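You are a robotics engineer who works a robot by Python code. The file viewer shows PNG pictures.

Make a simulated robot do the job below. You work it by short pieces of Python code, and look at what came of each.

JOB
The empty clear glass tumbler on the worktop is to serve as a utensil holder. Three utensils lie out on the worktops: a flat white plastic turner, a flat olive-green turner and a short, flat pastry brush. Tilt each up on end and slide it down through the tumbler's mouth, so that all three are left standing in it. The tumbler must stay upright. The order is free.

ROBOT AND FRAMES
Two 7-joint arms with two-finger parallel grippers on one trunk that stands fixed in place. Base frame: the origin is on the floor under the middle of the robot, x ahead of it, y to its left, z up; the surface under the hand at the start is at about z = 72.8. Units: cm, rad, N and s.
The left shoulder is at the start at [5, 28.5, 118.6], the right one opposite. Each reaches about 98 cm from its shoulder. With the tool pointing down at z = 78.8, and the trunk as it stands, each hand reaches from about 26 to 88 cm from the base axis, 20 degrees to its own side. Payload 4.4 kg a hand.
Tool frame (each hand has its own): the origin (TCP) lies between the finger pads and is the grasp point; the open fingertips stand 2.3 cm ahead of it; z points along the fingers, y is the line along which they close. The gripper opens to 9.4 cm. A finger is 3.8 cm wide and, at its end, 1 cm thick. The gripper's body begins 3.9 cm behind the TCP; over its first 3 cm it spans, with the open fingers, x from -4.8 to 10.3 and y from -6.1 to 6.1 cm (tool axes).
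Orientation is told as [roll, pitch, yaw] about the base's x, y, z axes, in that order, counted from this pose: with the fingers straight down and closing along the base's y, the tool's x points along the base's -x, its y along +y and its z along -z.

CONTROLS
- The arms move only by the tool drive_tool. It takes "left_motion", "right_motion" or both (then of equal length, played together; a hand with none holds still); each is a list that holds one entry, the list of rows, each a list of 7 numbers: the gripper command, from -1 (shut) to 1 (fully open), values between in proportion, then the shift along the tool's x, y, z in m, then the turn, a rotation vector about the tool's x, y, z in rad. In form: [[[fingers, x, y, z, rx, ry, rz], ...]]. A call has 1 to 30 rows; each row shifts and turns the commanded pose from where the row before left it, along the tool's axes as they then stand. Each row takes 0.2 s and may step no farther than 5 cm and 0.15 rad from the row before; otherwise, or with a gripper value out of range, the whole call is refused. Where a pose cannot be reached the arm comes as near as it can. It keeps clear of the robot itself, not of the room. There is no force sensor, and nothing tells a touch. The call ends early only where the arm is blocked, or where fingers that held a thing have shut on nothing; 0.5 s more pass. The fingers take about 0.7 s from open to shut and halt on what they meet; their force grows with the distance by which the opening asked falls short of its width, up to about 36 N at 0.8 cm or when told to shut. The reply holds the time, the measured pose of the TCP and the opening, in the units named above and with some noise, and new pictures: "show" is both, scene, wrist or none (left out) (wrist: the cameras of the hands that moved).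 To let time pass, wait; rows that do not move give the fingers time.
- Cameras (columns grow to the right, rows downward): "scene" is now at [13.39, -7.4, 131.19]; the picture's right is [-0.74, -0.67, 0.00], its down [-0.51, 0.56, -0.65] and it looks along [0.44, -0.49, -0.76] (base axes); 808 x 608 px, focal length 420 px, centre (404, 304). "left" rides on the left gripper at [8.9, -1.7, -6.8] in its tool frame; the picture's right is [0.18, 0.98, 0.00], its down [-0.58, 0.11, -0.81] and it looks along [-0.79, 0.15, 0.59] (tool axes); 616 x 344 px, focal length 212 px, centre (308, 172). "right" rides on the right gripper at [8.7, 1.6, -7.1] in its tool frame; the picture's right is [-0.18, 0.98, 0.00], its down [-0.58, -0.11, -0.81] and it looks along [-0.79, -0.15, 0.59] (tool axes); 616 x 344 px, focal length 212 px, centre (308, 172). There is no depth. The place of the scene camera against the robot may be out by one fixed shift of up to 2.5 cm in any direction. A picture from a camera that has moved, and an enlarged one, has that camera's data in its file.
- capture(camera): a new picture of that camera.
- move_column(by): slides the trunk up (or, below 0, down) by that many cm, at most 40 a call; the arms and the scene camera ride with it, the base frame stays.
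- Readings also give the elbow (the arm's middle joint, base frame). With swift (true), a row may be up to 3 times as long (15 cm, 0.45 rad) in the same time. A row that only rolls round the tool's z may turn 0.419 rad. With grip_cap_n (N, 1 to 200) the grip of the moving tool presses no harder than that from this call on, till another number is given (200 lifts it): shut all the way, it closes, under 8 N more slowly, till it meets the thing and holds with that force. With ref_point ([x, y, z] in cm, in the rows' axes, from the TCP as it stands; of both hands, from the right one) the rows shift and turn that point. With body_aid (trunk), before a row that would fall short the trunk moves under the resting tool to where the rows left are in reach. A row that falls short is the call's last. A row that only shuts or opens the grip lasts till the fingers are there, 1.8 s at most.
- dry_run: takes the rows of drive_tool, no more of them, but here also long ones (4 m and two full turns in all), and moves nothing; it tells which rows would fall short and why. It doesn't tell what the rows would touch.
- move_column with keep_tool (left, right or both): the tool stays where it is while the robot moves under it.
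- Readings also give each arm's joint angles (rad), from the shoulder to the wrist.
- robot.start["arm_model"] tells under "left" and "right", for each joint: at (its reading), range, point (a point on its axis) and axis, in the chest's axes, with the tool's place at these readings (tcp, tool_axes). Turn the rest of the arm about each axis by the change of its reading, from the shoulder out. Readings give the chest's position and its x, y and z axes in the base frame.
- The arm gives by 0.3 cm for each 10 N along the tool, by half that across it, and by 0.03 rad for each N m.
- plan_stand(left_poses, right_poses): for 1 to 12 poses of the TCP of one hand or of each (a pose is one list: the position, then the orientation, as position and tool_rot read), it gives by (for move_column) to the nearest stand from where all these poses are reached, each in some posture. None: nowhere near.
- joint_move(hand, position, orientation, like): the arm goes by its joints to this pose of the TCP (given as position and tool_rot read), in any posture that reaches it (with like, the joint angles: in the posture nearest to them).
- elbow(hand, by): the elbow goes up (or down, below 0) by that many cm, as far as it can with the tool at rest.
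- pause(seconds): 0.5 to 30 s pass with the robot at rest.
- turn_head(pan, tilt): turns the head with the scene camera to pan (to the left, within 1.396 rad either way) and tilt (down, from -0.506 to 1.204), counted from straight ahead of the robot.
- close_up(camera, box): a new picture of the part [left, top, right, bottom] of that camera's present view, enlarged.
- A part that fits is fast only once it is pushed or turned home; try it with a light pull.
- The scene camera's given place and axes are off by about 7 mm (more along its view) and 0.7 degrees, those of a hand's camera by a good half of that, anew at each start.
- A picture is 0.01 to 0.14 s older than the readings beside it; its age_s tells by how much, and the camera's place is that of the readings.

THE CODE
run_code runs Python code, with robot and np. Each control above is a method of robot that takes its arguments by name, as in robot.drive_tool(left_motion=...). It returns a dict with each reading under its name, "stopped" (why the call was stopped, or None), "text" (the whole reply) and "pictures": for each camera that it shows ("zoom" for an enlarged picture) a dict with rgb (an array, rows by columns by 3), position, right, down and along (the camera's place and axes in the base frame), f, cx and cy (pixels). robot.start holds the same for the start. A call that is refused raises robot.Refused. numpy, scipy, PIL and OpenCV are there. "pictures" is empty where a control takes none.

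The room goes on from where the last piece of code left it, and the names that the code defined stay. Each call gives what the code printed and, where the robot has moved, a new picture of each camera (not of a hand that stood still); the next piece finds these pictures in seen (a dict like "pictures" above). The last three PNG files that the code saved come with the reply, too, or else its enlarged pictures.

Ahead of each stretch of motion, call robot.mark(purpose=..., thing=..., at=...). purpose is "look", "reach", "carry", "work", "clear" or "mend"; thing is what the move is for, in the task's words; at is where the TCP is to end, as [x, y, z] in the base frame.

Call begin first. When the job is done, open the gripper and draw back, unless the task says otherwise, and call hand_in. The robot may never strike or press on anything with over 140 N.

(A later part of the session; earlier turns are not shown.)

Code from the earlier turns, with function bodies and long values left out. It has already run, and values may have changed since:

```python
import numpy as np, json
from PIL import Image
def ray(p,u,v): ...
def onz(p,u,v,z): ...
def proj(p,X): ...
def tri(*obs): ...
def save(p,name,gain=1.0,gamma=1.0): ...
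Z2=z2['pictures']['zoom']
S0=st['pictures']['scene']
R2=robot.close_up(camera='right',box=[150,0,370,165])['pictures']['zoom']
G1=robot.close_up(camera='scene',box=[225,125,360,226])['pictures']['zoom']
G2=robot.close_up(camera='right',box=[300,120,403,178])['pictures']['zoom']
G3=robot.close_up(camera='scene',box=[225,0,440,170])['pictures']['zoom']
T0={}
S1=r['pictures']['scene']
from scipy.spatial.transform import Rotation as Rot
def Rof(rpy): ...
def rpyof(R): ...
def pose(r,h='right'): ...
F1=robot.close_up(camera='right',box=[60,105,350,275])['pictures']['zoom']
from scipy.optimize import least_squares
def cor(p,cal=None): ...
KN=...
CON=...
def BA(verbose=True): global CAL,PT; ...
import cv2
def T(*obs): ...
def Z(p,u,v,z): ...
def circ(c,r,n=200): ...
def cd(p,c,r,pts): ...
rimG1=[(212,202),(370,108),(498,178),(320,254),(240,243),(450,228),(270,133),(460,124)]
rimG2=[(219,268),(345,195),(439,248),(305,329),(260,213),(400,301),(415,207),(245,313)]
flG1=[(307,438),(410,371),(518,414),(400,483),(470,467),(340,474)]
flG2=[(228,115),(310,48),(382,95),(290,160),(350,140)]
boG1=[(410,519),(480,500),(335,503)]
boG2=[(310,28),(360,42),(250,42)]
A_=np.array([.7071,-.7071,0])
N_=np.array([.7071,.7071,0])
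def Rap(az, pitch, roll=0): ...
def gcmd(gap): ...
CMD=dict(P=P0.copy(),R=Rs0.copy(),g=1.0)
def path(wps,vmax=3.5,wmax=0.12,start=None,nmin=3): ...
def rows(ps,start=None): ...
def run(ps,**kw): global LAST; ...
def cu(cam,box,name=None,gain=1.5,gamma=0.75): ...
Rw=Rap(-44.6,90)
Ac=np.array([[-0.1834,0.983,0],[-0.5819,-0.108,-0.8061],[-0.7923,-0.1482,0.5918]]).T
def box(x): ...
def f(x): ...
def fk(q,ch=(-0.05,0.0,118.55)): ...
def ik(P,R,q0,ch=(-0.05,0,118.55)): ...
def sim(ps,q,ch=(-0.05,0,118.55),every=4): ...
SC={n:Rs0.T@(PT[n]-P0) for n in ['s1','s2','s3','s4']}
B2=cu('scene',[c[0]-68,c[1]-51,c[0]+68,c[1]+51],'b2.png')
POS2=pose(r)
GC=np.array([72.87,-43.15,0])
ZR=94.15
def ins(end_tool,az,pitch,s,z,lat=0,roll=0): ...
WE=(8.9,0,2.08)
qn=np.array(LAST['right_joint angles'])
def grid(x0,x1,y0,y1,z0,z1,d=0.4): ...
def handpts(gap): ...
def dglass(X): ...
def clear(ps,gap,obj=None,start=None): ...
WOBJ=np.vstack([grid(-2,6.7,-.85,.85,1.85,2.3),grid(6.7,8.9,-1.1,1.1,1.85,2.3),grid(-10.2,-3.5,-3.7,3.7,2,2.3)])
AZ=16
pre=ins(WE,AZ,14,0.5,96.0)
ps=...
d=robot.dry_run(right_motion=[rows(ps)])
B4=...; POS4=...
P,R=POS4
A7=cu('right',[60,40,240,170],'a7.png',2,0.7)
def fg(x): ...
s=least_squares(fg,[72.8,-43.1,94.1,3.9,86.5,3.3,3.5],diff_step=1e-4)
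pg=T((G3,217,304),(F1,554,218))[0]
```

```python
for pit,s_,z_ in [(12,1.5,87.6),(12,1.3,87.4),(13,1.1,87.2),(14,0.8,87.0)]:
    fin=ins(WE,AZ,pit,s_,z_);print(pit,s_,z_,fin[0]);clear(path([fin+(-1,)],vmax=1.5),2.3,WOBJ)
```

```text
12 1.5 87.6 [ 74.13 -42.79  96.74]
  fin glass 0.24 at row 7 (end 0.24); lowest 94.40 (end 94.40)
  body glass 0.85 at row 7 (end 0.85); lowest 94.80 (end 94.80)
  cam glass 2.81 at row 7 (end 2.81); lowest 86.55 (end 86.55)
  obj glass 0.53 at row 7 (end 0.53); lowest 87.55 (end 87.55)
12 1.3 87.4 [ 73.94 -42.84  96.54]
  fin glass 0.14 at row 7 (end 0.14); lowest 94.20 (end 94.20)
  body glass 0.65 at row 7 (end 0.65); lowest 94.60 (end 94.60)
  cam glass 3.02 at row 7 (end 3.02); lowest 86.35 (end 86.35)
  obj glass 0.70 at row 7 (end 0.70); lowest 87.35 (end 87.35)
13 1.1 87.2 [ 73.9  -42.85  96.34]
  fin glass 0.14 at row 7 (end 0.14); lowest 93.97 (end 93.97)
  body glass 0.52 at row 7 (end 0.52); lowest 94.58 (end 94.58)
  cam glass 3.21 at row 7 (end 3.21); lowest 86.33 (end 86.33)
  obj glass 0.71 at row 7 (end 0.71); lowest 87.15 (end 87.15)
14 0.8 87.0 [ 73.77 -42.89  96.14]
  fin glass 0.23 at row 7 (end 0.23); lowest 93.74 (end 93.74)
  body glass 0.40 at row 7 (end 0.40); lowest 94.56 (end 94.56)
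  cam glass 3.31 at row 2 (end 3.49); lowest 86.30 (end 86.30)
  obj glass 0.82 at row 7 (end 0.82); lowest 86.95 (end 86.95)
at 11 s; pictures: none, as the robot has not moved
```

```python
fin=ins(WE,AZ,12.5,1.25,87.6)
ps=path([fin+(-1,)],vmax=1.5);clear(ps,2.4,WOBJ)
robot.mark(purpose='carry',thing='white plastic turner',at=fin[0].tolist())
r=run(ps);POS5=pose(r)
c=proj(cor(S1),GC+[0,0,92]);B5=cu('scene',[c[0]-70,c[1]-52,c[0]+70,c[1]+52],'b5.png')
A8=cu('right',[130,0,450,180])
def overlay(p,name,curves,gain=1.8,gamma=0.75):
    a=(np.clip(p['rgb']/255*gain,0,1)**gamma*255).astype(np.uint8).copy();a=cv2.resize(a,None,fx=1.5,fy=1.5)
    q=cor(p)
    for X in curves:
        X=np.array(X);X=X[(X-q['position'])@q['along']>1]
        for u,v in proj(q,X): cv2.circle(a,(int(u*1.5),int(v*1.5)),1,(255,0,0),-1)
    Image.fromarray(a).save(name)
overlay(A8,'a8.png',[circ(GC+[0,0,ZR],4.0,60)])
```

```text
fin glass 0.27 at row 7 (end 0.27); lowest 94.39 (end 94.39)
  body glass 0.89 at row 7 (end 0.89); lowest 94.89 (end 94.89)
  cam glass 3.04 at row 7 (end 3.04); lowest 86.64 (end 86.64)
  obj glass 0.71 at row 7 (end 0.71); lowest 87.55 (end 87.55)
8 rows; stopped None t 12.9 pos [ 74.07 -42.81  96.71] err [ 0.1   0.02 -0.03] rot err deg [-0.01 -0.02  0.26] gap 1.7
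 q [0.74, 1.0, -0.86, 1.604, -2.684, 0.262, -2.416] elbow [22.25, -62.92, 101.66] chest [0.01, 0.1, 118.54]
at 13 s; pictures: scene, right, b5.png, a8.png
```

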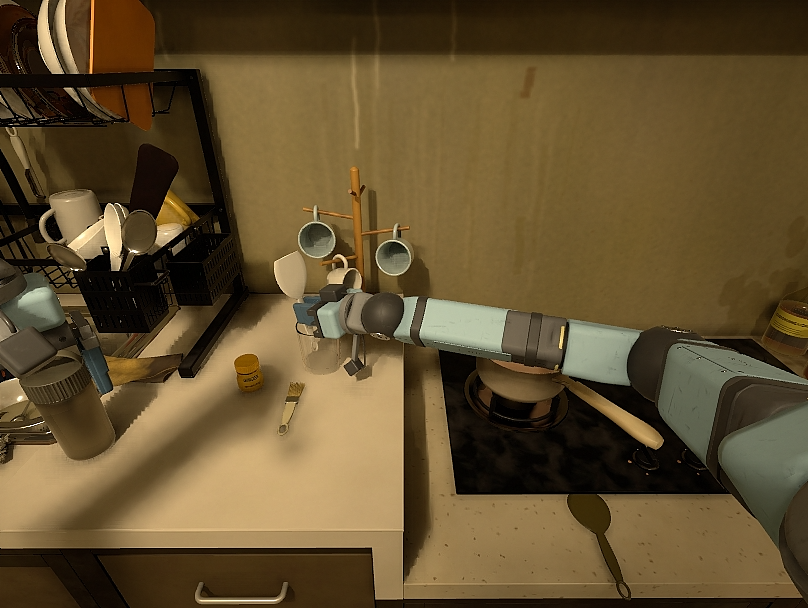

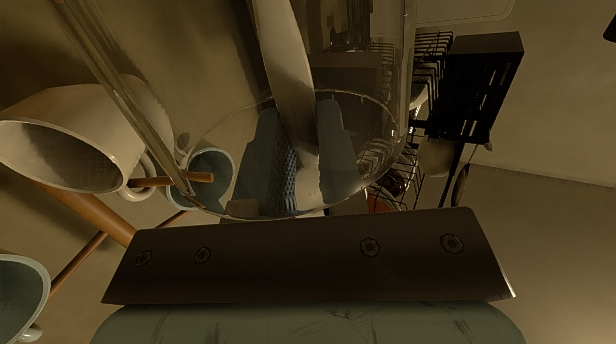

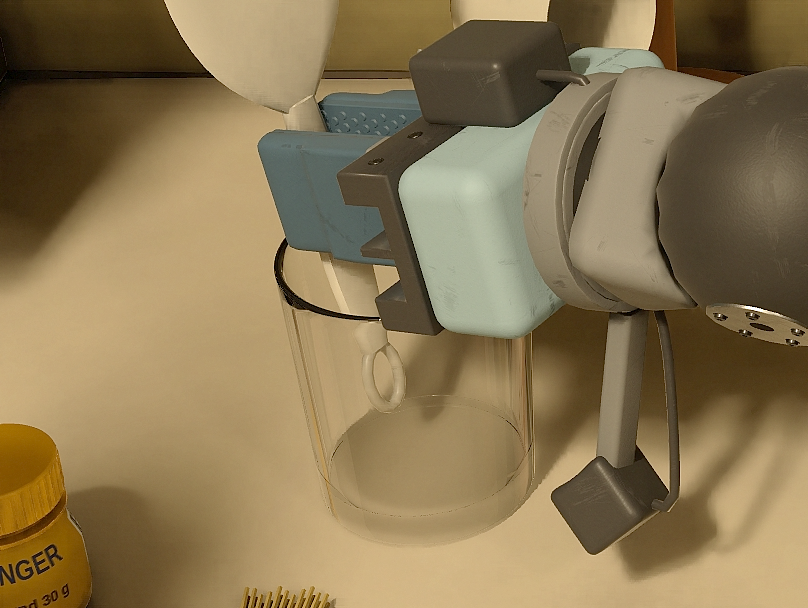

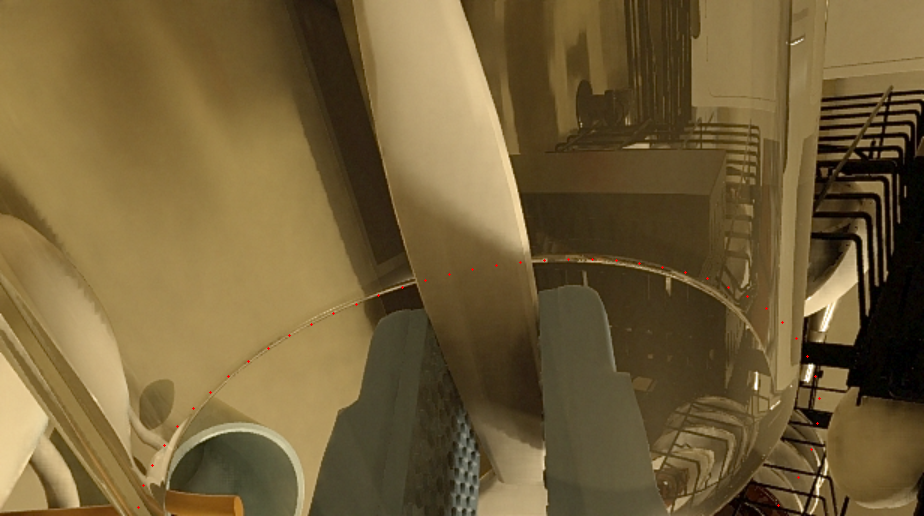

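```python
hd=np.array([np.cos(np.radians(AZ)),np.sin(np.radians(AZ)),0]);up=np.array([0,0,1.])
P,R=CMD['P'].copy(),CMD['R']
robot.mark(purpose='clear',thing='white plastic turner',at=(P-hd*2.0+up*1.4).tolist())
ps=[(P,R,gcmd(2.1)),(P,R,gcmd(2.6)),(P+up*0.08,R,gcmd(3.2)),(P+up*0.18,R,gcmd(3.9)),(P+up*0.3-hd*0.1,R,gcmd(4.6)),(P+up*0.7-hd*0.8,R,gcmd(5)),(P+up*1.4-hd*2.0,R,gcmd(5))]
r=run(ps)
c=proj(cor(S1),GC+[0,0,95]);B6=cu('scene',[c[0]-95,c[1]-71,c[0]+95,c[1]+71],'b5.png')
```

```text
7 rows; stopped None t 15.6 pos [ 72.18 -43.4   98.27] err [ 0.13 -0.01  0.13] rot err deg [0.16 0.03 0.2 ] gap 5.0
 q [0.684, 1.038, -0.787, 1.674, -2.635, 0.295, -2.459] elbow [20.73, -64.07, 101.99] chest [0.0, -0.2, 118.58]
at 16 s; pictures: scene, right, b5.png
```

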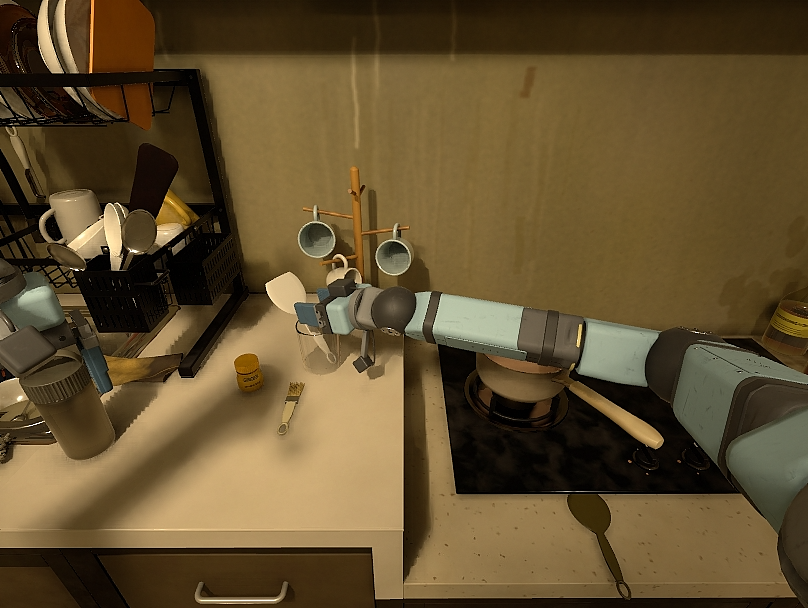

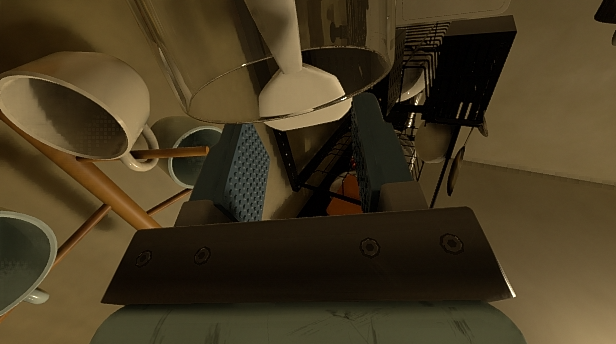

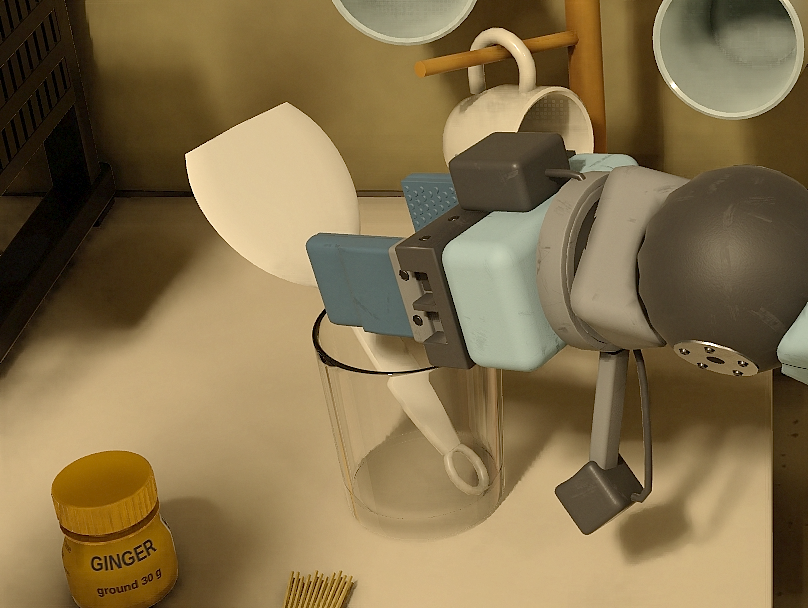

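```python
A9=cu('right',[180,0,420,140],'a9.png',1.8)
TP=T0['pan']
rimP=[(45,130),(200,57),(390,170),(250,246),(120,214),(340,228),(310,87),(90,76)]
rimR=[(226,140),(200,52),(150,224),(60,202),(205,203),(10,163)]
s=least_squares(lambda x:np.array(cd(TP,x[:3],x[3],rimP)+cd(R2,x[:3],x[3],rimR)),[46,-70,87,9],diff_step=1e-4);print('pan',s.x,np.abs(s.fun).max());PAN=s.x
TP1=cu('scene',[540,360,720,495],'tp1.png',2)
Gg=np.array([20.35,-55.35,74.7]);Rg=Rap(-45.3,90)
P,R=CMD['P'].copy(),CMD['R']
ps=path([(P-hd*6+up*3,Rap(14,20),gcmd(5)),(np.array([46,-46,100.]),Rap(-15,62),gcmd(5)),(np.array([26,-50.5,91.]),Rap(-40,88),gcmd(4.5)),(Gg+up*5,Rg,gcmd(4.5))],vmax=4.2,wmax=0.13)
print(len(ps));clear(ps,5);q=sim(ps,LAST['right_joint angles']);print(robot.dry_run(right_motion=[rows(ps)])['text'])
```

```text
pan [ 47.23 -73.55  87.43   9.74] 10.19834196537566
19
  fin glass 1.95 at row 0 (end 45.95); lowest 77.40 (end 77.40)
  body glass 3.22 at row 0 (end 44.48); lowest 83.60 (end 83.60)
  cam glass 5.51 at row 0 (end 52.21); lowest 85.57 (end 85.57)
0 [ 70.59 -43.88  99.09] [ 0.68  1.09 -0.79  1.73 -2.61  0.33 -2.45] elb [ 19.17 -65.03 103.35] 0.0
4 [ 58.7  -45.48 100.97] [ 0.68  1.36 -0.81  2.07 -2.41  0.77 -2.31] elb [ 12.31 -69.32 111.65] 0.0
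8 [ 47.34 -45.91 100.13] [ 0.7   1.49 -0.8   2.28 -2.14  1.26 -2.07] elb [  9.14 -70.24 115.76] 0.0
12 [ 31.96 -48.49  95.21] [ 0.63  1.83 -1.    2.43 -1.84  1.14 -1.81] elb [  0.46 -69.52 126.62] 0.0
16 [ 21.89 -53.36  84.44] [ 0.51  1.93 -1.38  2.36 -2.01  0.77 -1.71] elb [ -0.9  -68.56 129.89] 0.0
18 [ 20.35 -55.35  79.7 ] [ 0.47  1.86 -1.47  2.27 -2.1   0.68 -1.67] elb [  0.47 -69.28 127.76] 0.0
every row is in reach
at 16 s; pictures: scene, a9.png, tp1.png
```

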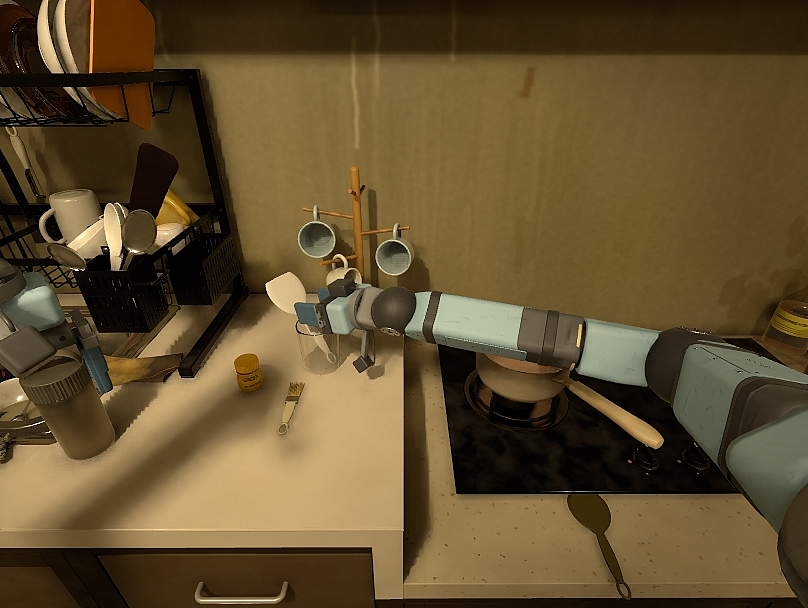

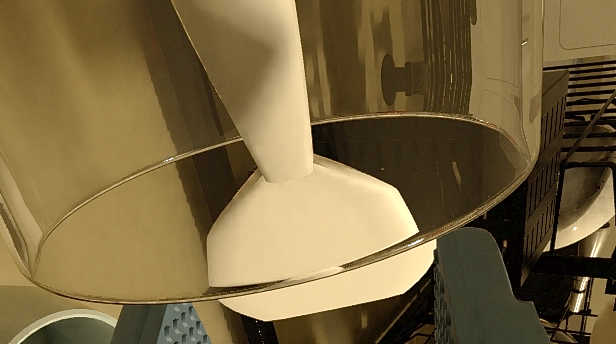

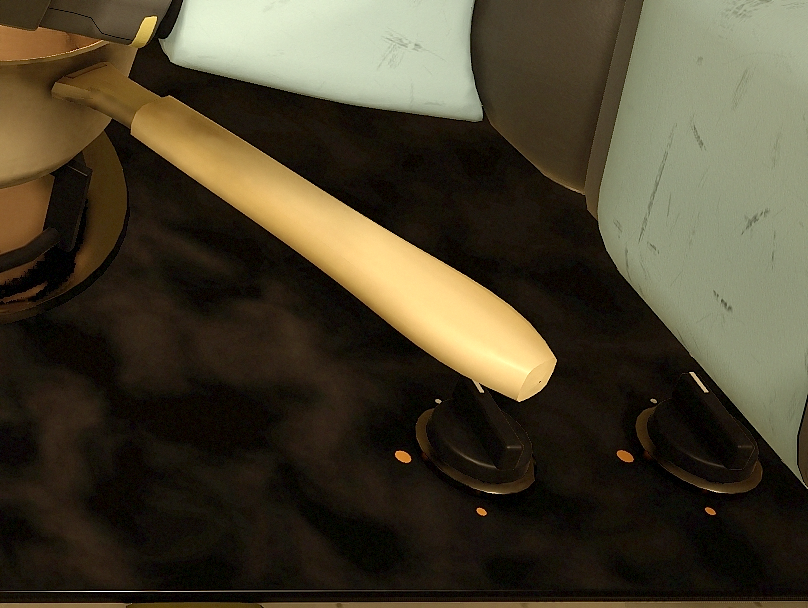

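```python
print('end',T((TP,622,443),(TP1,538,380)),T((TP,606,460),(TP1,519,402)),T((TP,637,431),(TP1,557,360)))
print('grip start',T((TP,383,264),(TP1,168,96)),T((TP,352,293),(TP1,131,134)))
print('root',T((TP,297,262),(TP1,53,85)),T((TP,340,243),(TP1,106,62)))
print('dots',T((TP,521,517),(TP1,403,457)),T((TP,570,550),(TP1,482,512)),T((TP,673,511),(TP1,625,456)))
def oncyl(p,u,v,c,r):
    o,d=ray(cor(p),u,v);o2=o[:2]-c[:2];a=d[:2]@d[:2];b=o2@d[:2];t=(-b-np.sqrt(b*b-a*(o2@o2-r*r)))/a;return o+d*t
root=(oncyl(TP,297,262,PAN,9.6)+oncyl(TP,340,243,PAN,9.6))/2;dr=(root-PAN[:3])[:2];dr/=np.linalg.norm(dr);print(root,dr)
nn=np.array([-dr[1],dr[0],0])
for uv in [(622,443),(368,279)]:
    o,d=ray(cor(TP),*uv);print(o+d*((PAN[:3]-o)@nn)/(d@nn))
tl=T((B6,185,153),(A9,402,295));tr=T((B6,288,102),(A9,267,321));print(tl,tr)
rc=Z(B6,466,469,87.05);v=(tl[0]+tr[0])/2-rc;print(rc-GC,np.linalg.norm(v),np.degrees(np.arccos(v[2]/np.linalg.norm(v))),np.degrees(np.arctan2(v[1],v[0])))
overlay(B6,'o.png',[circ(GC+[0,0,ZR],4.0,60)])
```

```text
end (array([ 20.01, -65.59,  86.87]), [0.02567097484289368, 0.02567097484288435]) (array([ 20.26, -65.63,  85.6 ]), [0.03632566618476806, 0.03632566618476858]) (array([ 19.91, -67.83,  86.13]), [0.03292106344178462, 0.03292106344176842])
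grip start (array([ 35.47, -72.34,  85.55]), [0.00705964336189604, 0.007059643361896265]) (array([ 35.78, -70.01,  84.81]), [0.02357787880251435, 0.023577878802486636])
root (array([ 39.87, -71.68,  83.91]), [0.03590074287672748, 0.03590074287671309]) (array([ 38.69, -73.91,  84.53]), [0.02396618087137472, 0.02396618087136599])
dots (array([ 23.73, -74.09,  72.76]), [0.033362575301069536, 0.033362575301064824]) (array([ 20.61, -74.27,  72.08]), [0.03613140485040459, 0.036131404850381084]) (array([ 17.44, -81.54,  71.84]), [0.0406930173117294, 0.040693017311755744])
[ 38.32 -70.3   86.02] [-0.94  0.34]
[ 19.82 -63.55  88.42]
[ 34.88 -69.04  86.7 ]
(array([ 81.08, -38.58, 101.18]), [0.15937965872138699, 0.15937965872140014]) (array([ 81.89, -43.85, 101.31]), [0.10959579557486032, 0.1095957955748419])
[-2.06 -0.82 87.05] 17.972282380514265 37.82695563008977 14.471900912462425
at 16 s; pictures: o.png
```

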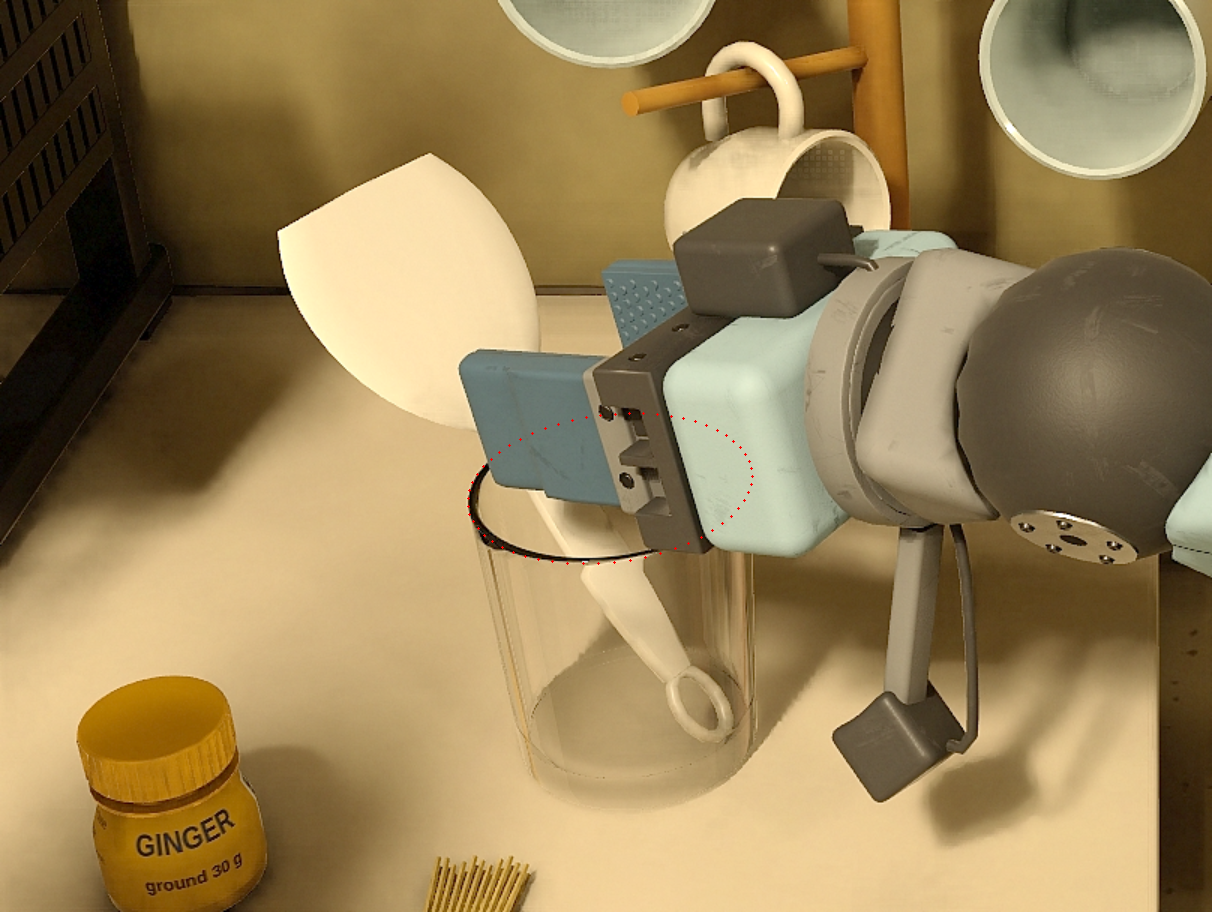

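```python
Gg=np.array([20.35,-55.35,74.7]);Rg=Rap(-45.3,90)
P,R=CMD['P'].copy(),CMD['R']
ps=path([(P-hd*6+up*3,Rap(14,20),gcmd(5)),(np.array([46,-46,99.]),Rap(-15,62),gcmd(5)),(np.array([27,-50.5,90.]),Rap(-40,88),gcmd(4.5)),(Gg+up*5+[0,0.8,0],Rg,gcmd(4.5))],vmax=4.2,wmax=0.13)
robot.mark(purpose='reach',thing='olive-green turner',at=Gg.tolist())
r=run(ps);POS6=pose(r)
C1=cu('right',[170,0,450,190],'c1.png',2.2)
C0=robot.capture(camera='right')['pictures']['right'];C0['cam']='right'
D1=cu('scene',[520,400,780,608],'d1.png',2)
c=proj(cor(S1),GC+[0,0,93]);D2=cu('scene',[c[0]-80,c[1]-60,c[0]+80,c[1]+60],'d2.png')
```

```text
19 rows; stopped None t 19.9 pos [ 20.32 -54.53  79.89] err [-0.03  0.02  0.19] rot err deg [ 0.23 -0.17 -0.15] gap 4.38
 q [0.401, 1.859, -1.41, 2.286, -2.142, 0.675, -1.614] elbow [1.32, -69.43, 127.95] chest [-0.13, -0.05, 118.6]
at 20 s; pictures: scene, right, c1.png, d1.png, d2.png
```

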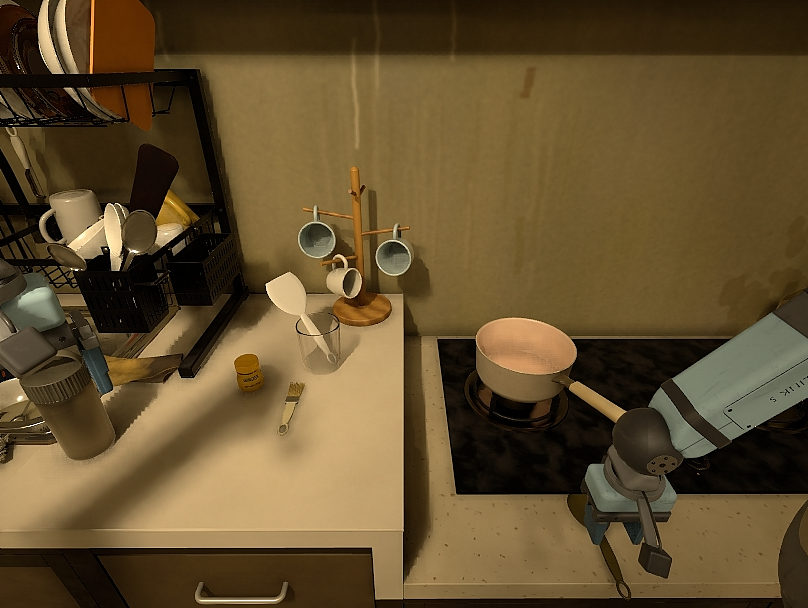

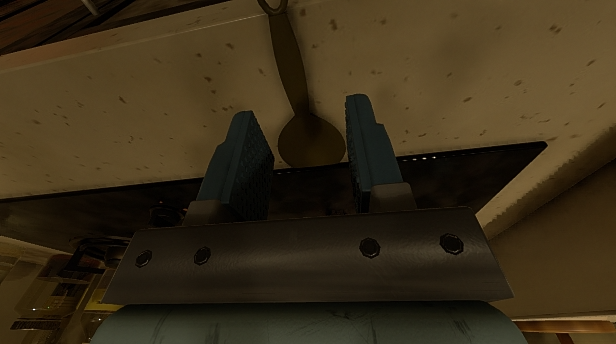

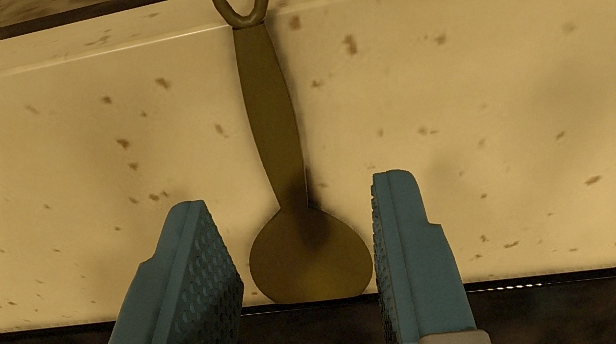

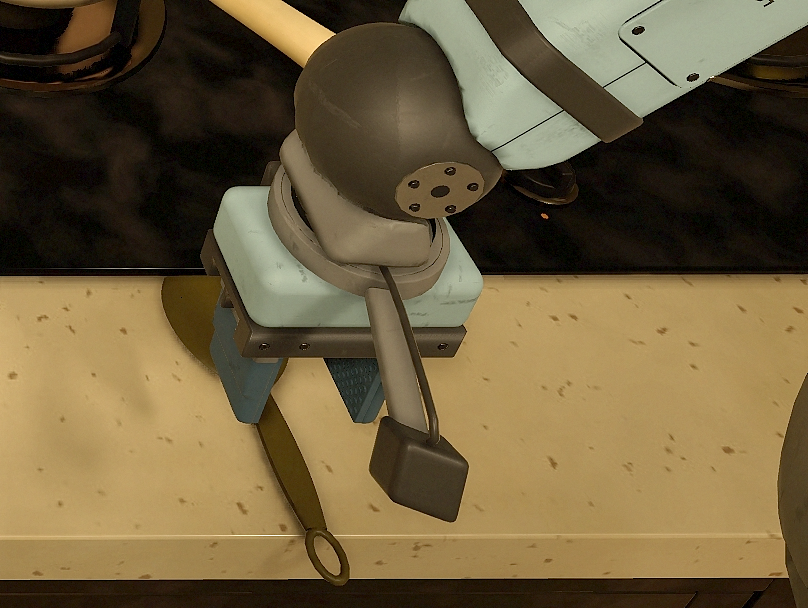

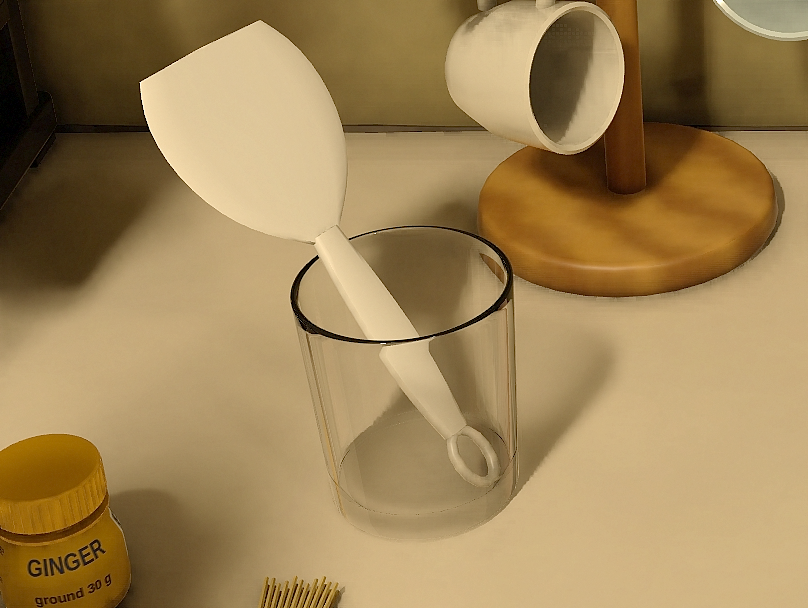

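```python
sp=[((361,450),(351,44)),((427,476),(295,23)),((583,440),(163,83)),((515,386),(220,130)),((648,383),(124,143)),((659,431),(107,100)),((262,445),(441,39)),((182,195),(483,238))]
for a,b in sp: print(T((Z2,*a),(C1,*b)))
GP={}
for n,a,b in [('rjL',(467,474),(264,24)),('rjR',(500,472),(234,29)),('nL',(388,275),(308,208)),('nR',(429,272),(280,209)),('tL',(262,105),(360,296)),('tR',(418,99),(277,304))]:
    GP[n]=T((Z2,*a),(C1,*b));print(n,GP[n])
for n in SC: print(n,proj(cor(D1),POS6[0]+POS6[1]@SC[n]))
C2=cu('right',[250,80,380,175],'c2.png',3)
```

```text
(array([ 19.94, -50.95,  72.1 ]), [0.11884861343841321, 0.11884861343841728])
(array([ 18.16, -51.47,  72.09]), [0.08724654428323646, 0.08724654428323608])
(array([ 15.41, -55.08,  72.69]), [0.06372447261973849, 0.06372447261973843])
(array([ 17.68, -55.82,  72.19]), [0.08621534320248038, 0.08621534320248841])
(array([ 14.92, -57.2 ,  73.71]), [0.005754152689957658, 0.005754152689976068])
(array([ 14.  , -56.55,  72.93]), [0.00620186955578717, 0.006201869555774058])
(array([ 22.15, -49.25,  72.06]), [0.09838778280705061, 0.09838778280704795])
(array([ 27.72, -52.66,  75.08]), [0.3989338114204768, 0.39893381142046436])
rjL (array([ 17.32, -51.83,  72.71]), [0.07339825380011687, 0.07339825380011268])
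rjR (array([ 16.65, -52.36,  72.9 ]), [0.07546248572791786, 0.07546248572791935])
nL (array([ 22.41, -56.94,  72.15]), [0.05403408485004105, 0.054034084850043636])
nR (array([ 21.54, -57.96,  71.92]), [0.13064079496303443, 0.1306407949630387])
tL (array([ 28.71, -60.54,  71.93]), [0.0041696185404047304, 0.004169618540416354])
tR (array([ 25.11, -64.09,  71.91]), [0.012601049433543253, 0.01260104943355399])
s1 [266.54 349.78]
s2 [306.67 349.6 ]
s3 [404.54 350.09]
s4 [444.6  349.98]
at 20 s; pictures: c2.png
```

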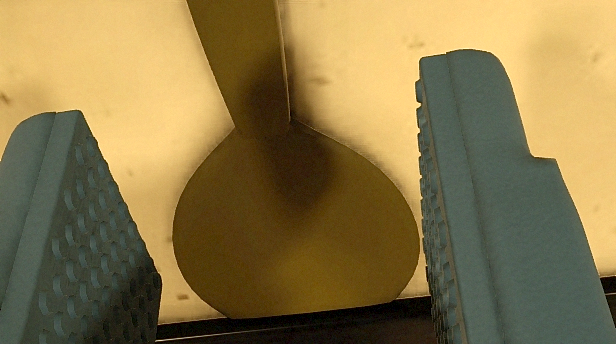

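```python
C3=cu('right',[330,0,616,165],'c3.png',2.2)
def ortho(p,z,c,ha,hn,d=0.05):
    a=np.arange(-ha,ha,d);n=np.arange(-hn,hn,d)
    X=np.array([c[0],c[1],z])-a[:,None,None]*A_-n[None,:,None]*N_
    uv=proj(cor(p),X).astype(np.float32)
    return cv2.remap(p['rgb'],uv[...,0],uv[...,1],cv2.INTER_LINEAR)
def hp(im):
    g=np.log(im.astype(np.float32).sum(-1)+10);return cv2.GaussianBlur(g,(0,0),2)-cv2.GaussianBlur(g,(0,0),10)
for z in (71.6,71.8,72.0,72.2,72.4):
    out=[]
    for ps_,pc,c,ha,hn in [(Z2,C1,(21.3,-51.0),1.4,2.0),(Z2,C1,(15.6,-57.4),1.9,2.0),(T0['edge'],C3,(37.5,-40.0),3,3)]:
        a=hp(ortho(ps_,z,c,ha+.8,hn+.8));b=hp(ortho(pc,z,c,ha+.8,hn+.8))[16:-16,16:-16]
        m=cv2.matchTemplate(a,b,cv2.TM_CCOEFF_NORMED);i,j=np.unravel_index(m.argmax(),m.shape);out.append(((i-16)*.05,(j-16)*.05,m.max()))
    print(z,np.array(out).ravel())
im=np.vstack([ortho(p,72.0,(28,-49),7,22) for p in (S0,C0)])
Image.fromarray(np.clip(im*1.8,0,255).astype(np.uint8)).save('o.png')
for z in (72.4,):
    print([Z(C2,u,v,z-0.2) for u,v in [(294,119),(235,126)]],[Z(C1,u,v,z) for u,v in [(264,24),(234,29)]])
```

```text
71.6 [ 0.55 -0.8   0.33 -0.3   0.    0.96  0.15 -0.1   0.06]
71.8 [-0.25  0.05  0.31 -0.25  0.    0.96  0.45 -0.15  0.06]
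72.0 [-0.2  -0.05  0.37 -0.25 -0.05  0.95  0.75 -0.2   0.06]
72.2 [-0.15 -0.15  0.44 -0.2  -0.05  0.94 -0.65  0.8   0.07]
72.4 [-0.1  -0.25  0.49 -0.15 -0.05  0.92 -0.35  0.8   0.08]
[array([ 22.31, -56.63,  72.2 ]), array([ 21.34, -57.55,  72.2 ])] [array([ 17.28, -51.91,  72.4 ]), array([ 16.6 , -52.54,  72.4 ])]
at 20 s; pictures: c3.png, o.png
```

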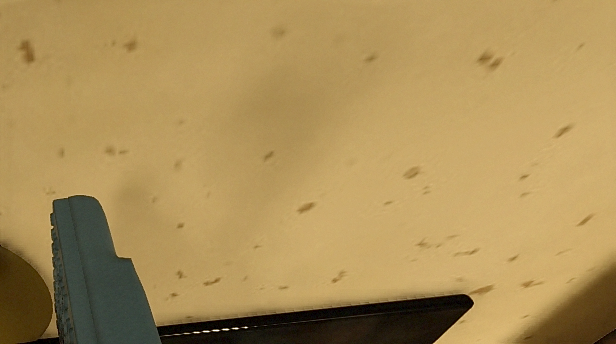

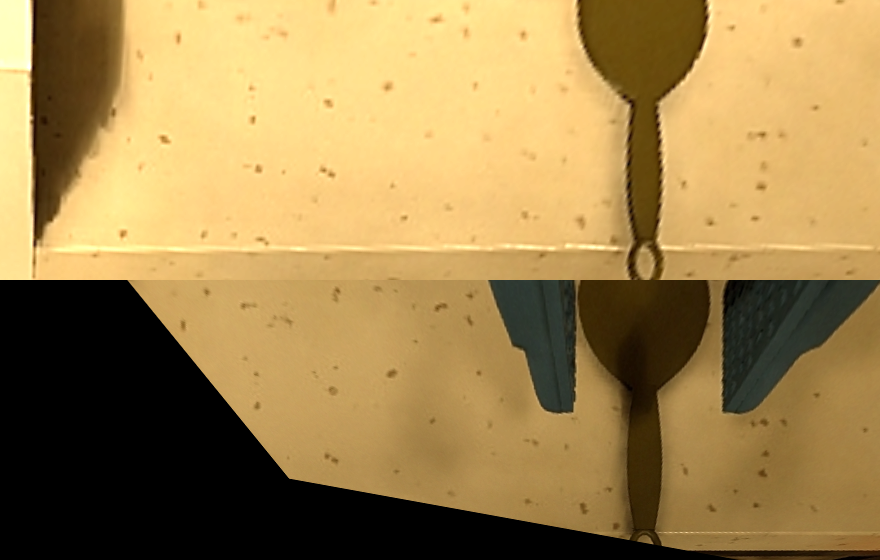

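```python
nk=(Z(C2,294,119,72.0)+Z(C2,235,126,72.1))/2;rj=(Z(C1,264,24,72.2)+Z(C1,234,29,72.2))/2
dv=(nk-rj)*[1,1,0];print(np.linalg.norm(dv));dv/=np.linalg.norm(dv);azg=np.degrees(np.arctan2(dv[1],dv[0]))
Gg=nk-dv*2.15;Gg[2]=74.12;Rg=Rap(azg,90);print(Gg,azg)
robot.mark(purpose='reach',thing='olive-green turner',at=Gg.tolist())
r=run(path([(Gg,Rg,gcmd(3.3))],vmax=1.5));POS7=pose(r)
C4=cu('right',[170,0,450,190],'c4.png',2.2);C5=cu('right',[235,85,365,175],'c5.png',2.8,0.8)
C6=robot.capture(camera='right')['pictures']['right'];C6['cam']='right'
```

```text
6.951419184158197
[ 20.36 -55.67  74.12] -44.79883907414117
6 rows; stopped None t 21.5 pos [ 20.48 -55.61  74.35] err [0.12 0.06 0.23] rot err deg [ 0.06 -0.23 -0.11] gap 3.31
 q [0.368, 1.744, -1.452, 2.164, -2.225, 0.625, -1.583] elbow [3.32, -70.22, 123.21] chest [-0.07, 0.06, 118.63]
at 22 s; pictures: scene, right, c4.png, c5.png
```

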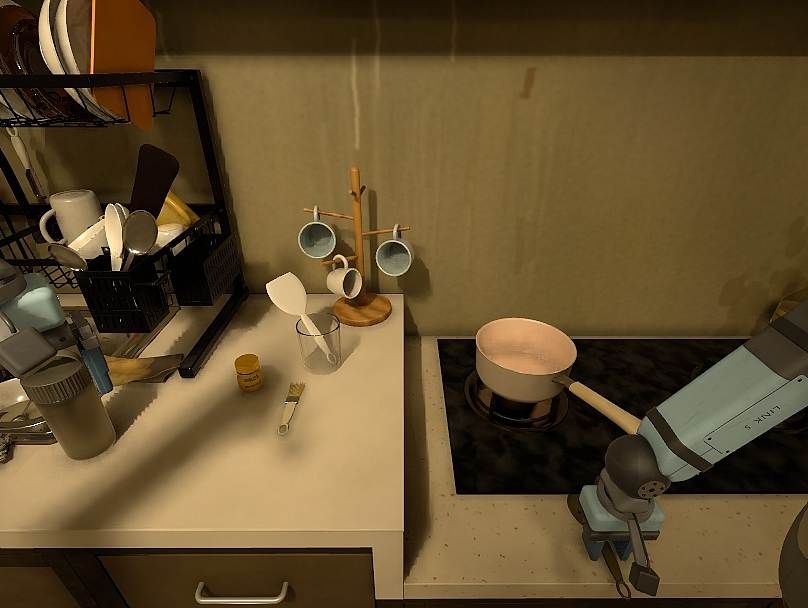

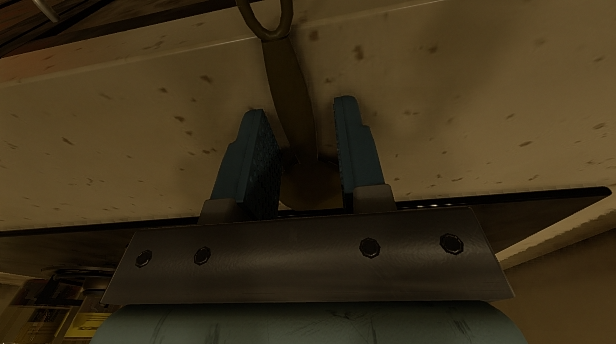

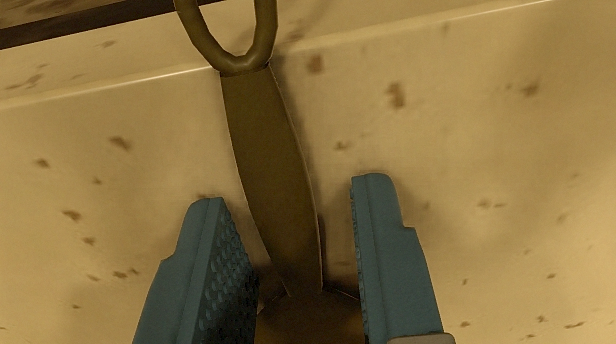

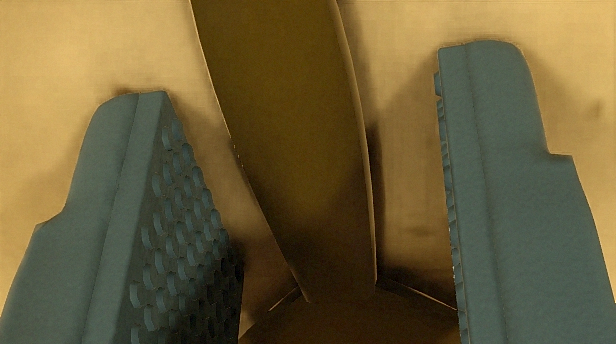

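```python
for a,b in [((351,44),(396,95)),((295,23),(315,64)),((163,83),(120,143)),((124,143),(72,215)),((107,100),(41,163)),((441,39),(530,90)),((592,181),(574,325)),((264,24),(270,64)),((234,29),(220,73))]:
    X,e=T((C1,*a),(C4,*b));print(X,POS7[1].T@(X-POS7[0]),round(e[0],2))
for uv in [(380,279),(299,286)]: print(POS7[1].T@(Z(C5,*uv,72.3)-POS7[0]))
```

```text
[ 20.14 -51.19  70.95] [3.36 2.9  3.38] 0.03
[ 18.32 -51.94  70.36] [4.13 1.09 3.97] 0.03
[ 15.25 -55.43  72.06] [ 3.86 -3.55  2.28] 0.08
[ 14.69 -58.51  71.97] [ 2.08 -6.13  2.38] 0.09
[ 13.8  -57.1   72.06] [ 3.71 -5.75  2.28] 0.09
[ 22.39 -49.3   71.29] [3.09 5.83 3.04] 0.02
[ 24.89 -49.8   76.68] [ 0.94  7.23 -2.34] 1.59
[ 17.45 -52.55  70.4 ] [4.32 0.05 3.93] 0.03
[ 16.52 -52.67  72.09] [ 4.89 -0.69  2.25] 0.09
[-1.78  0.41  2.06]
[-1.73 -0.89  2.06]
at 22 s; pictures: none, as the robot has not moved
```

```python
prs=[(((441,39),(530,90)),((107,100),(41,163))),(((351,44),(396,95)),((124,143),(72,215))),(((441,39),(530,90)),((163,83),(120,143)))]
for z in (71.6,71.8,72.0,72.2):
    print(z,[round(np.linalg.norm(Z(C1,*a[0],z)-Z(C1,*b[0],z))-np.linalg.norm(Z(C4,*a[1],z)-Z(C4,*b[1],z)),3) for a,b in prs],[round(np.linalg.norm(Z(C4,*a[1],z)-Z(C4,*b[1],z)),2) for a,b in prs],
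     [round(np.linalg.norm(Z(Z2,*a,z)-Z(Z2,*b,z)),2) for a,b in [((262,445),(659,431)),((361,450),(648,383)),((262,445),(583,440))]])
c=proj(cor(S1),Gg+[0,0,-1.5]);D3=cu('scene',[c[0]-68,min(c[1]-51,506),c[0]+68,min(c[1]+51,608)],'d3.png',2.5)
```

```text
71.6 [np.float64(-0.106), np.float64(-0.08), np.float64(-0.086)] [np.float64(11.87), np.float64(9.47), np.float64(9.57)] [np.float64(11.55), np.float64(9.22), np.float64(9.26)]
71.8 [np.float64(-0.002), np.float64(0.003), np.float64(-0.003)] [np.float64(11.6), np.float64(9.25), np.float64(9.35)] [np.float64(11.51), np.float64(9.19), np.float64(9.23)]
72.0 [np.float64(0.101), np.float64(0.086), np.float64(0.081)] [np.float64(11.34), np.float64(9.04), np.float64(9.14)] [np.float64(11.48), np.float64(9.15), np.float64(9.2)]
72.2 [np.float64(0.205), np.float64(0.168), np.float64(0.165)] [np.float64(11.07), np.float64(8.83), np.float64(8.92)] [np.float64(11.44), np.float64(9.12), np.float64(9.17)]
at 22 s; pictures: d3.png
```

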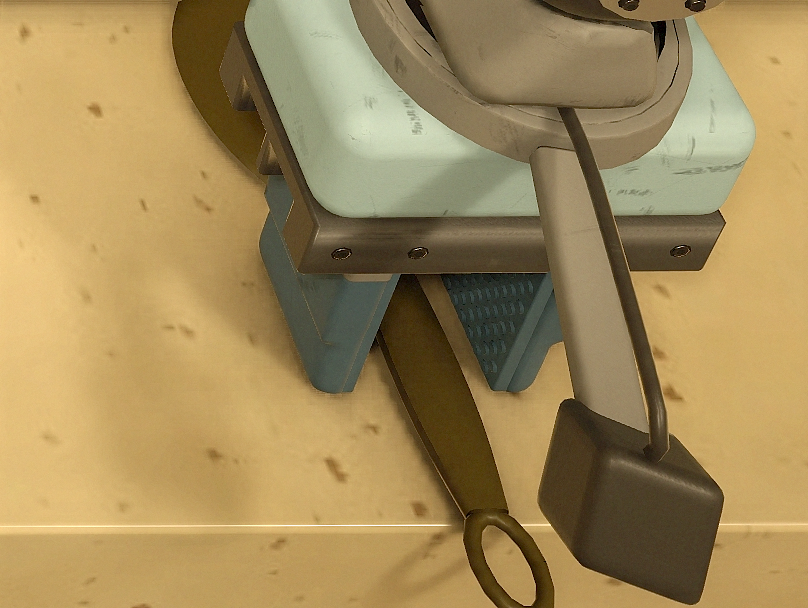

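```python
Pg=Gg+Rg@np.array([0.08,-0.2,0.17])
r=run([(Pg,Rg,gcmd(2.9)),(Pg,Rg,gcmd(2.4)),(Pg,Rg,-1),(Pg,Rg,-1)],grip_cap_n=22);POS8=pose(r)
C7=cu('right',[170,0,450,190],'c4.png',2.2);C8=cu('right',[235,85,365,175],'c5.png',2.8,0.8)
for n,uv in dict(end=(513,549),ring=(496,511),tipL=(262,105),tipR=(418,99)).items(): print(n,POS8[1].T@(Z(Z2,*uv,72.15)-POS8[0]))
```

```text
4 rows; stopped None t 22.9 pos [ 20.25 -55.7   74.24] err [0.09 0.06 0.29] rot err deg [ 0.06  0.06 -0.11] gap 1.66
 q [0.365, 1.747, -1.454, 2.164, -2.224, 0.618, -1.585] elbow [3.27, -70.21, 123.79] chest [-0.09, 0.06, 118.62]
end [ 6.83 -0.04  2.1 ]
ring [5.64 0.04 2.1 ]
tipL [-9.24  2.61  2.08]
tipR [-9.18 -2.42  2.08]
at 23 s; pictures: scene, right, c4.png, c5.png
```

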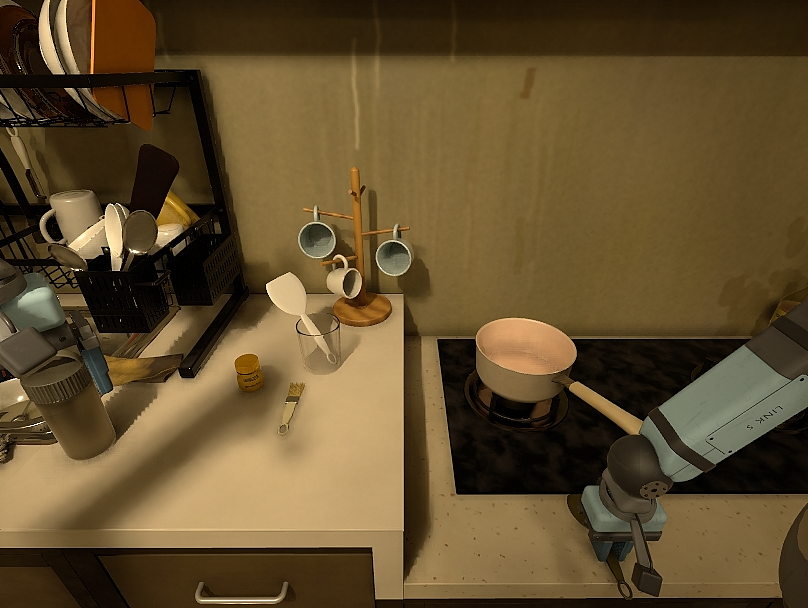

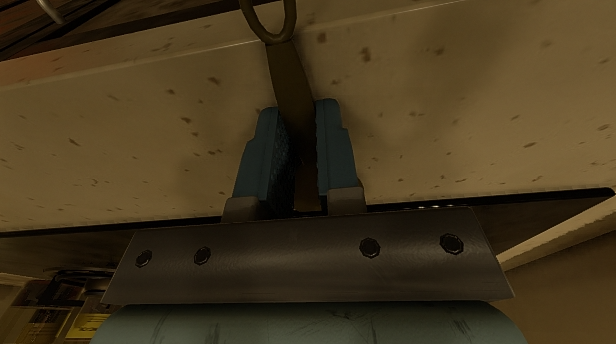

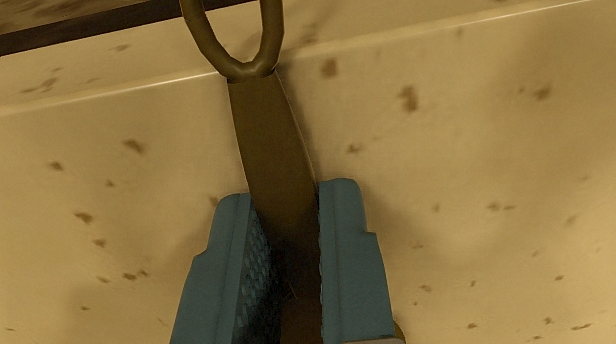

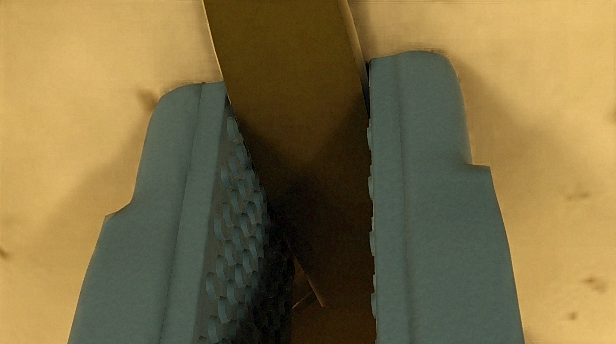

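```python
from scipy.spatial import cKDTree
def turner(Lh,Lb,Wb,wh=1.75,d=0.15):
    # points (l from ring end, lateral, normal)
    pts=[]
    for l in np.arange(0,Lh+Lb,d):
        if l<2.2: w=np.sqrt(max(1.1**2-(l-1.1)**2,0.01));t=.22
        elif l<Lh: k=(l-2.2)/(Lh-2.2);w=0.5+0.12*k+(wh/2-0.56)*np.sin(np.pi*k);t=.22
        else: k=(l-Lh)/Lb;w=Wb/2*np.interp(k,[0,.12,.25,.45,.62,.8,1],[.17,.5,.72,.94,1,.95,.73]);t=.15
        for y in np.linspace(-w,w,max(2,int(2*w/d)+1)):
            pts+= [(l,y,-t),(l,y,t)]
    return np.array(pts)
def place(M,end,ax,wd):
    ax=np.array(ax)/np.linalg.norm(ax);wd=wd-ax*(wd@ax);wd=wd/np.linalg.norm(wd)
    return end+M@np.stack([ax,wd,np.cross(ax,wd)])
WM=turner(10.9,8.2,7.4)
wax=v/np.linalg.norm(v);Wpts=place(WM,rc-wax*1.1,wax,tl[0]-tr[0]);WT=cKDTree(Wpts)
overlay(D2,'o.png',[Wpts[::23]])
GE=(6.95,0,2.08);GM=turner(9.05,7.1,6.6,1.7,0.2);GOBJ=np.array(GE)+GM*[-1,1,1]
Hc=handpts(2.3);Hall=np.vstack([Hc['fin'],Hc['body']])
Hall=Hall[(Hall[:,0]>1.2)|(Hall[:,2]>1.5)];GO=GOBJ[::3]
def marg(P,R,O=GO):
    h=P+Hall@R.T;o=P+O@R.T
    return np.array([dglass(h).min(),WT.query(h,distance_upper_bound=2)[0].min(),dglass(o).min(),WT.query(o,distance_upper_bound=2)[0].min()])
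for az in (-45,-55,-65):
  for pit in (14,18,22,26):
    best=None
    for z in np.arange(87.8,89.6,0.15):
      for u in np.arange(0,1.8,0.2):
        for lat in (-0.9,-0.6,-0.3,0):
            P,R=ins(GE,az,pit,u,z,lat);m=marg(P,R);sc=min(m[0]-0.3,m[1]-0.2,m[2]-0.3,m[3]-0.12)
            if sc>0 and (best is None or sc>best[0]): best=(sc,z,u,lat,m)
      if best: break
    print(az,pit,None if best is None else (np.round(best[1:4],2),best[4]))
```

```text
-45 14 None
-45 18 None
-45 22 None
-45 26 None
-55 14 None
-55 18 None
-55 22 None
-55 26 None
-65 14 None
-65 18 None
-65 22 None
-65 26 None
at 23 s; pictures: o.png
```

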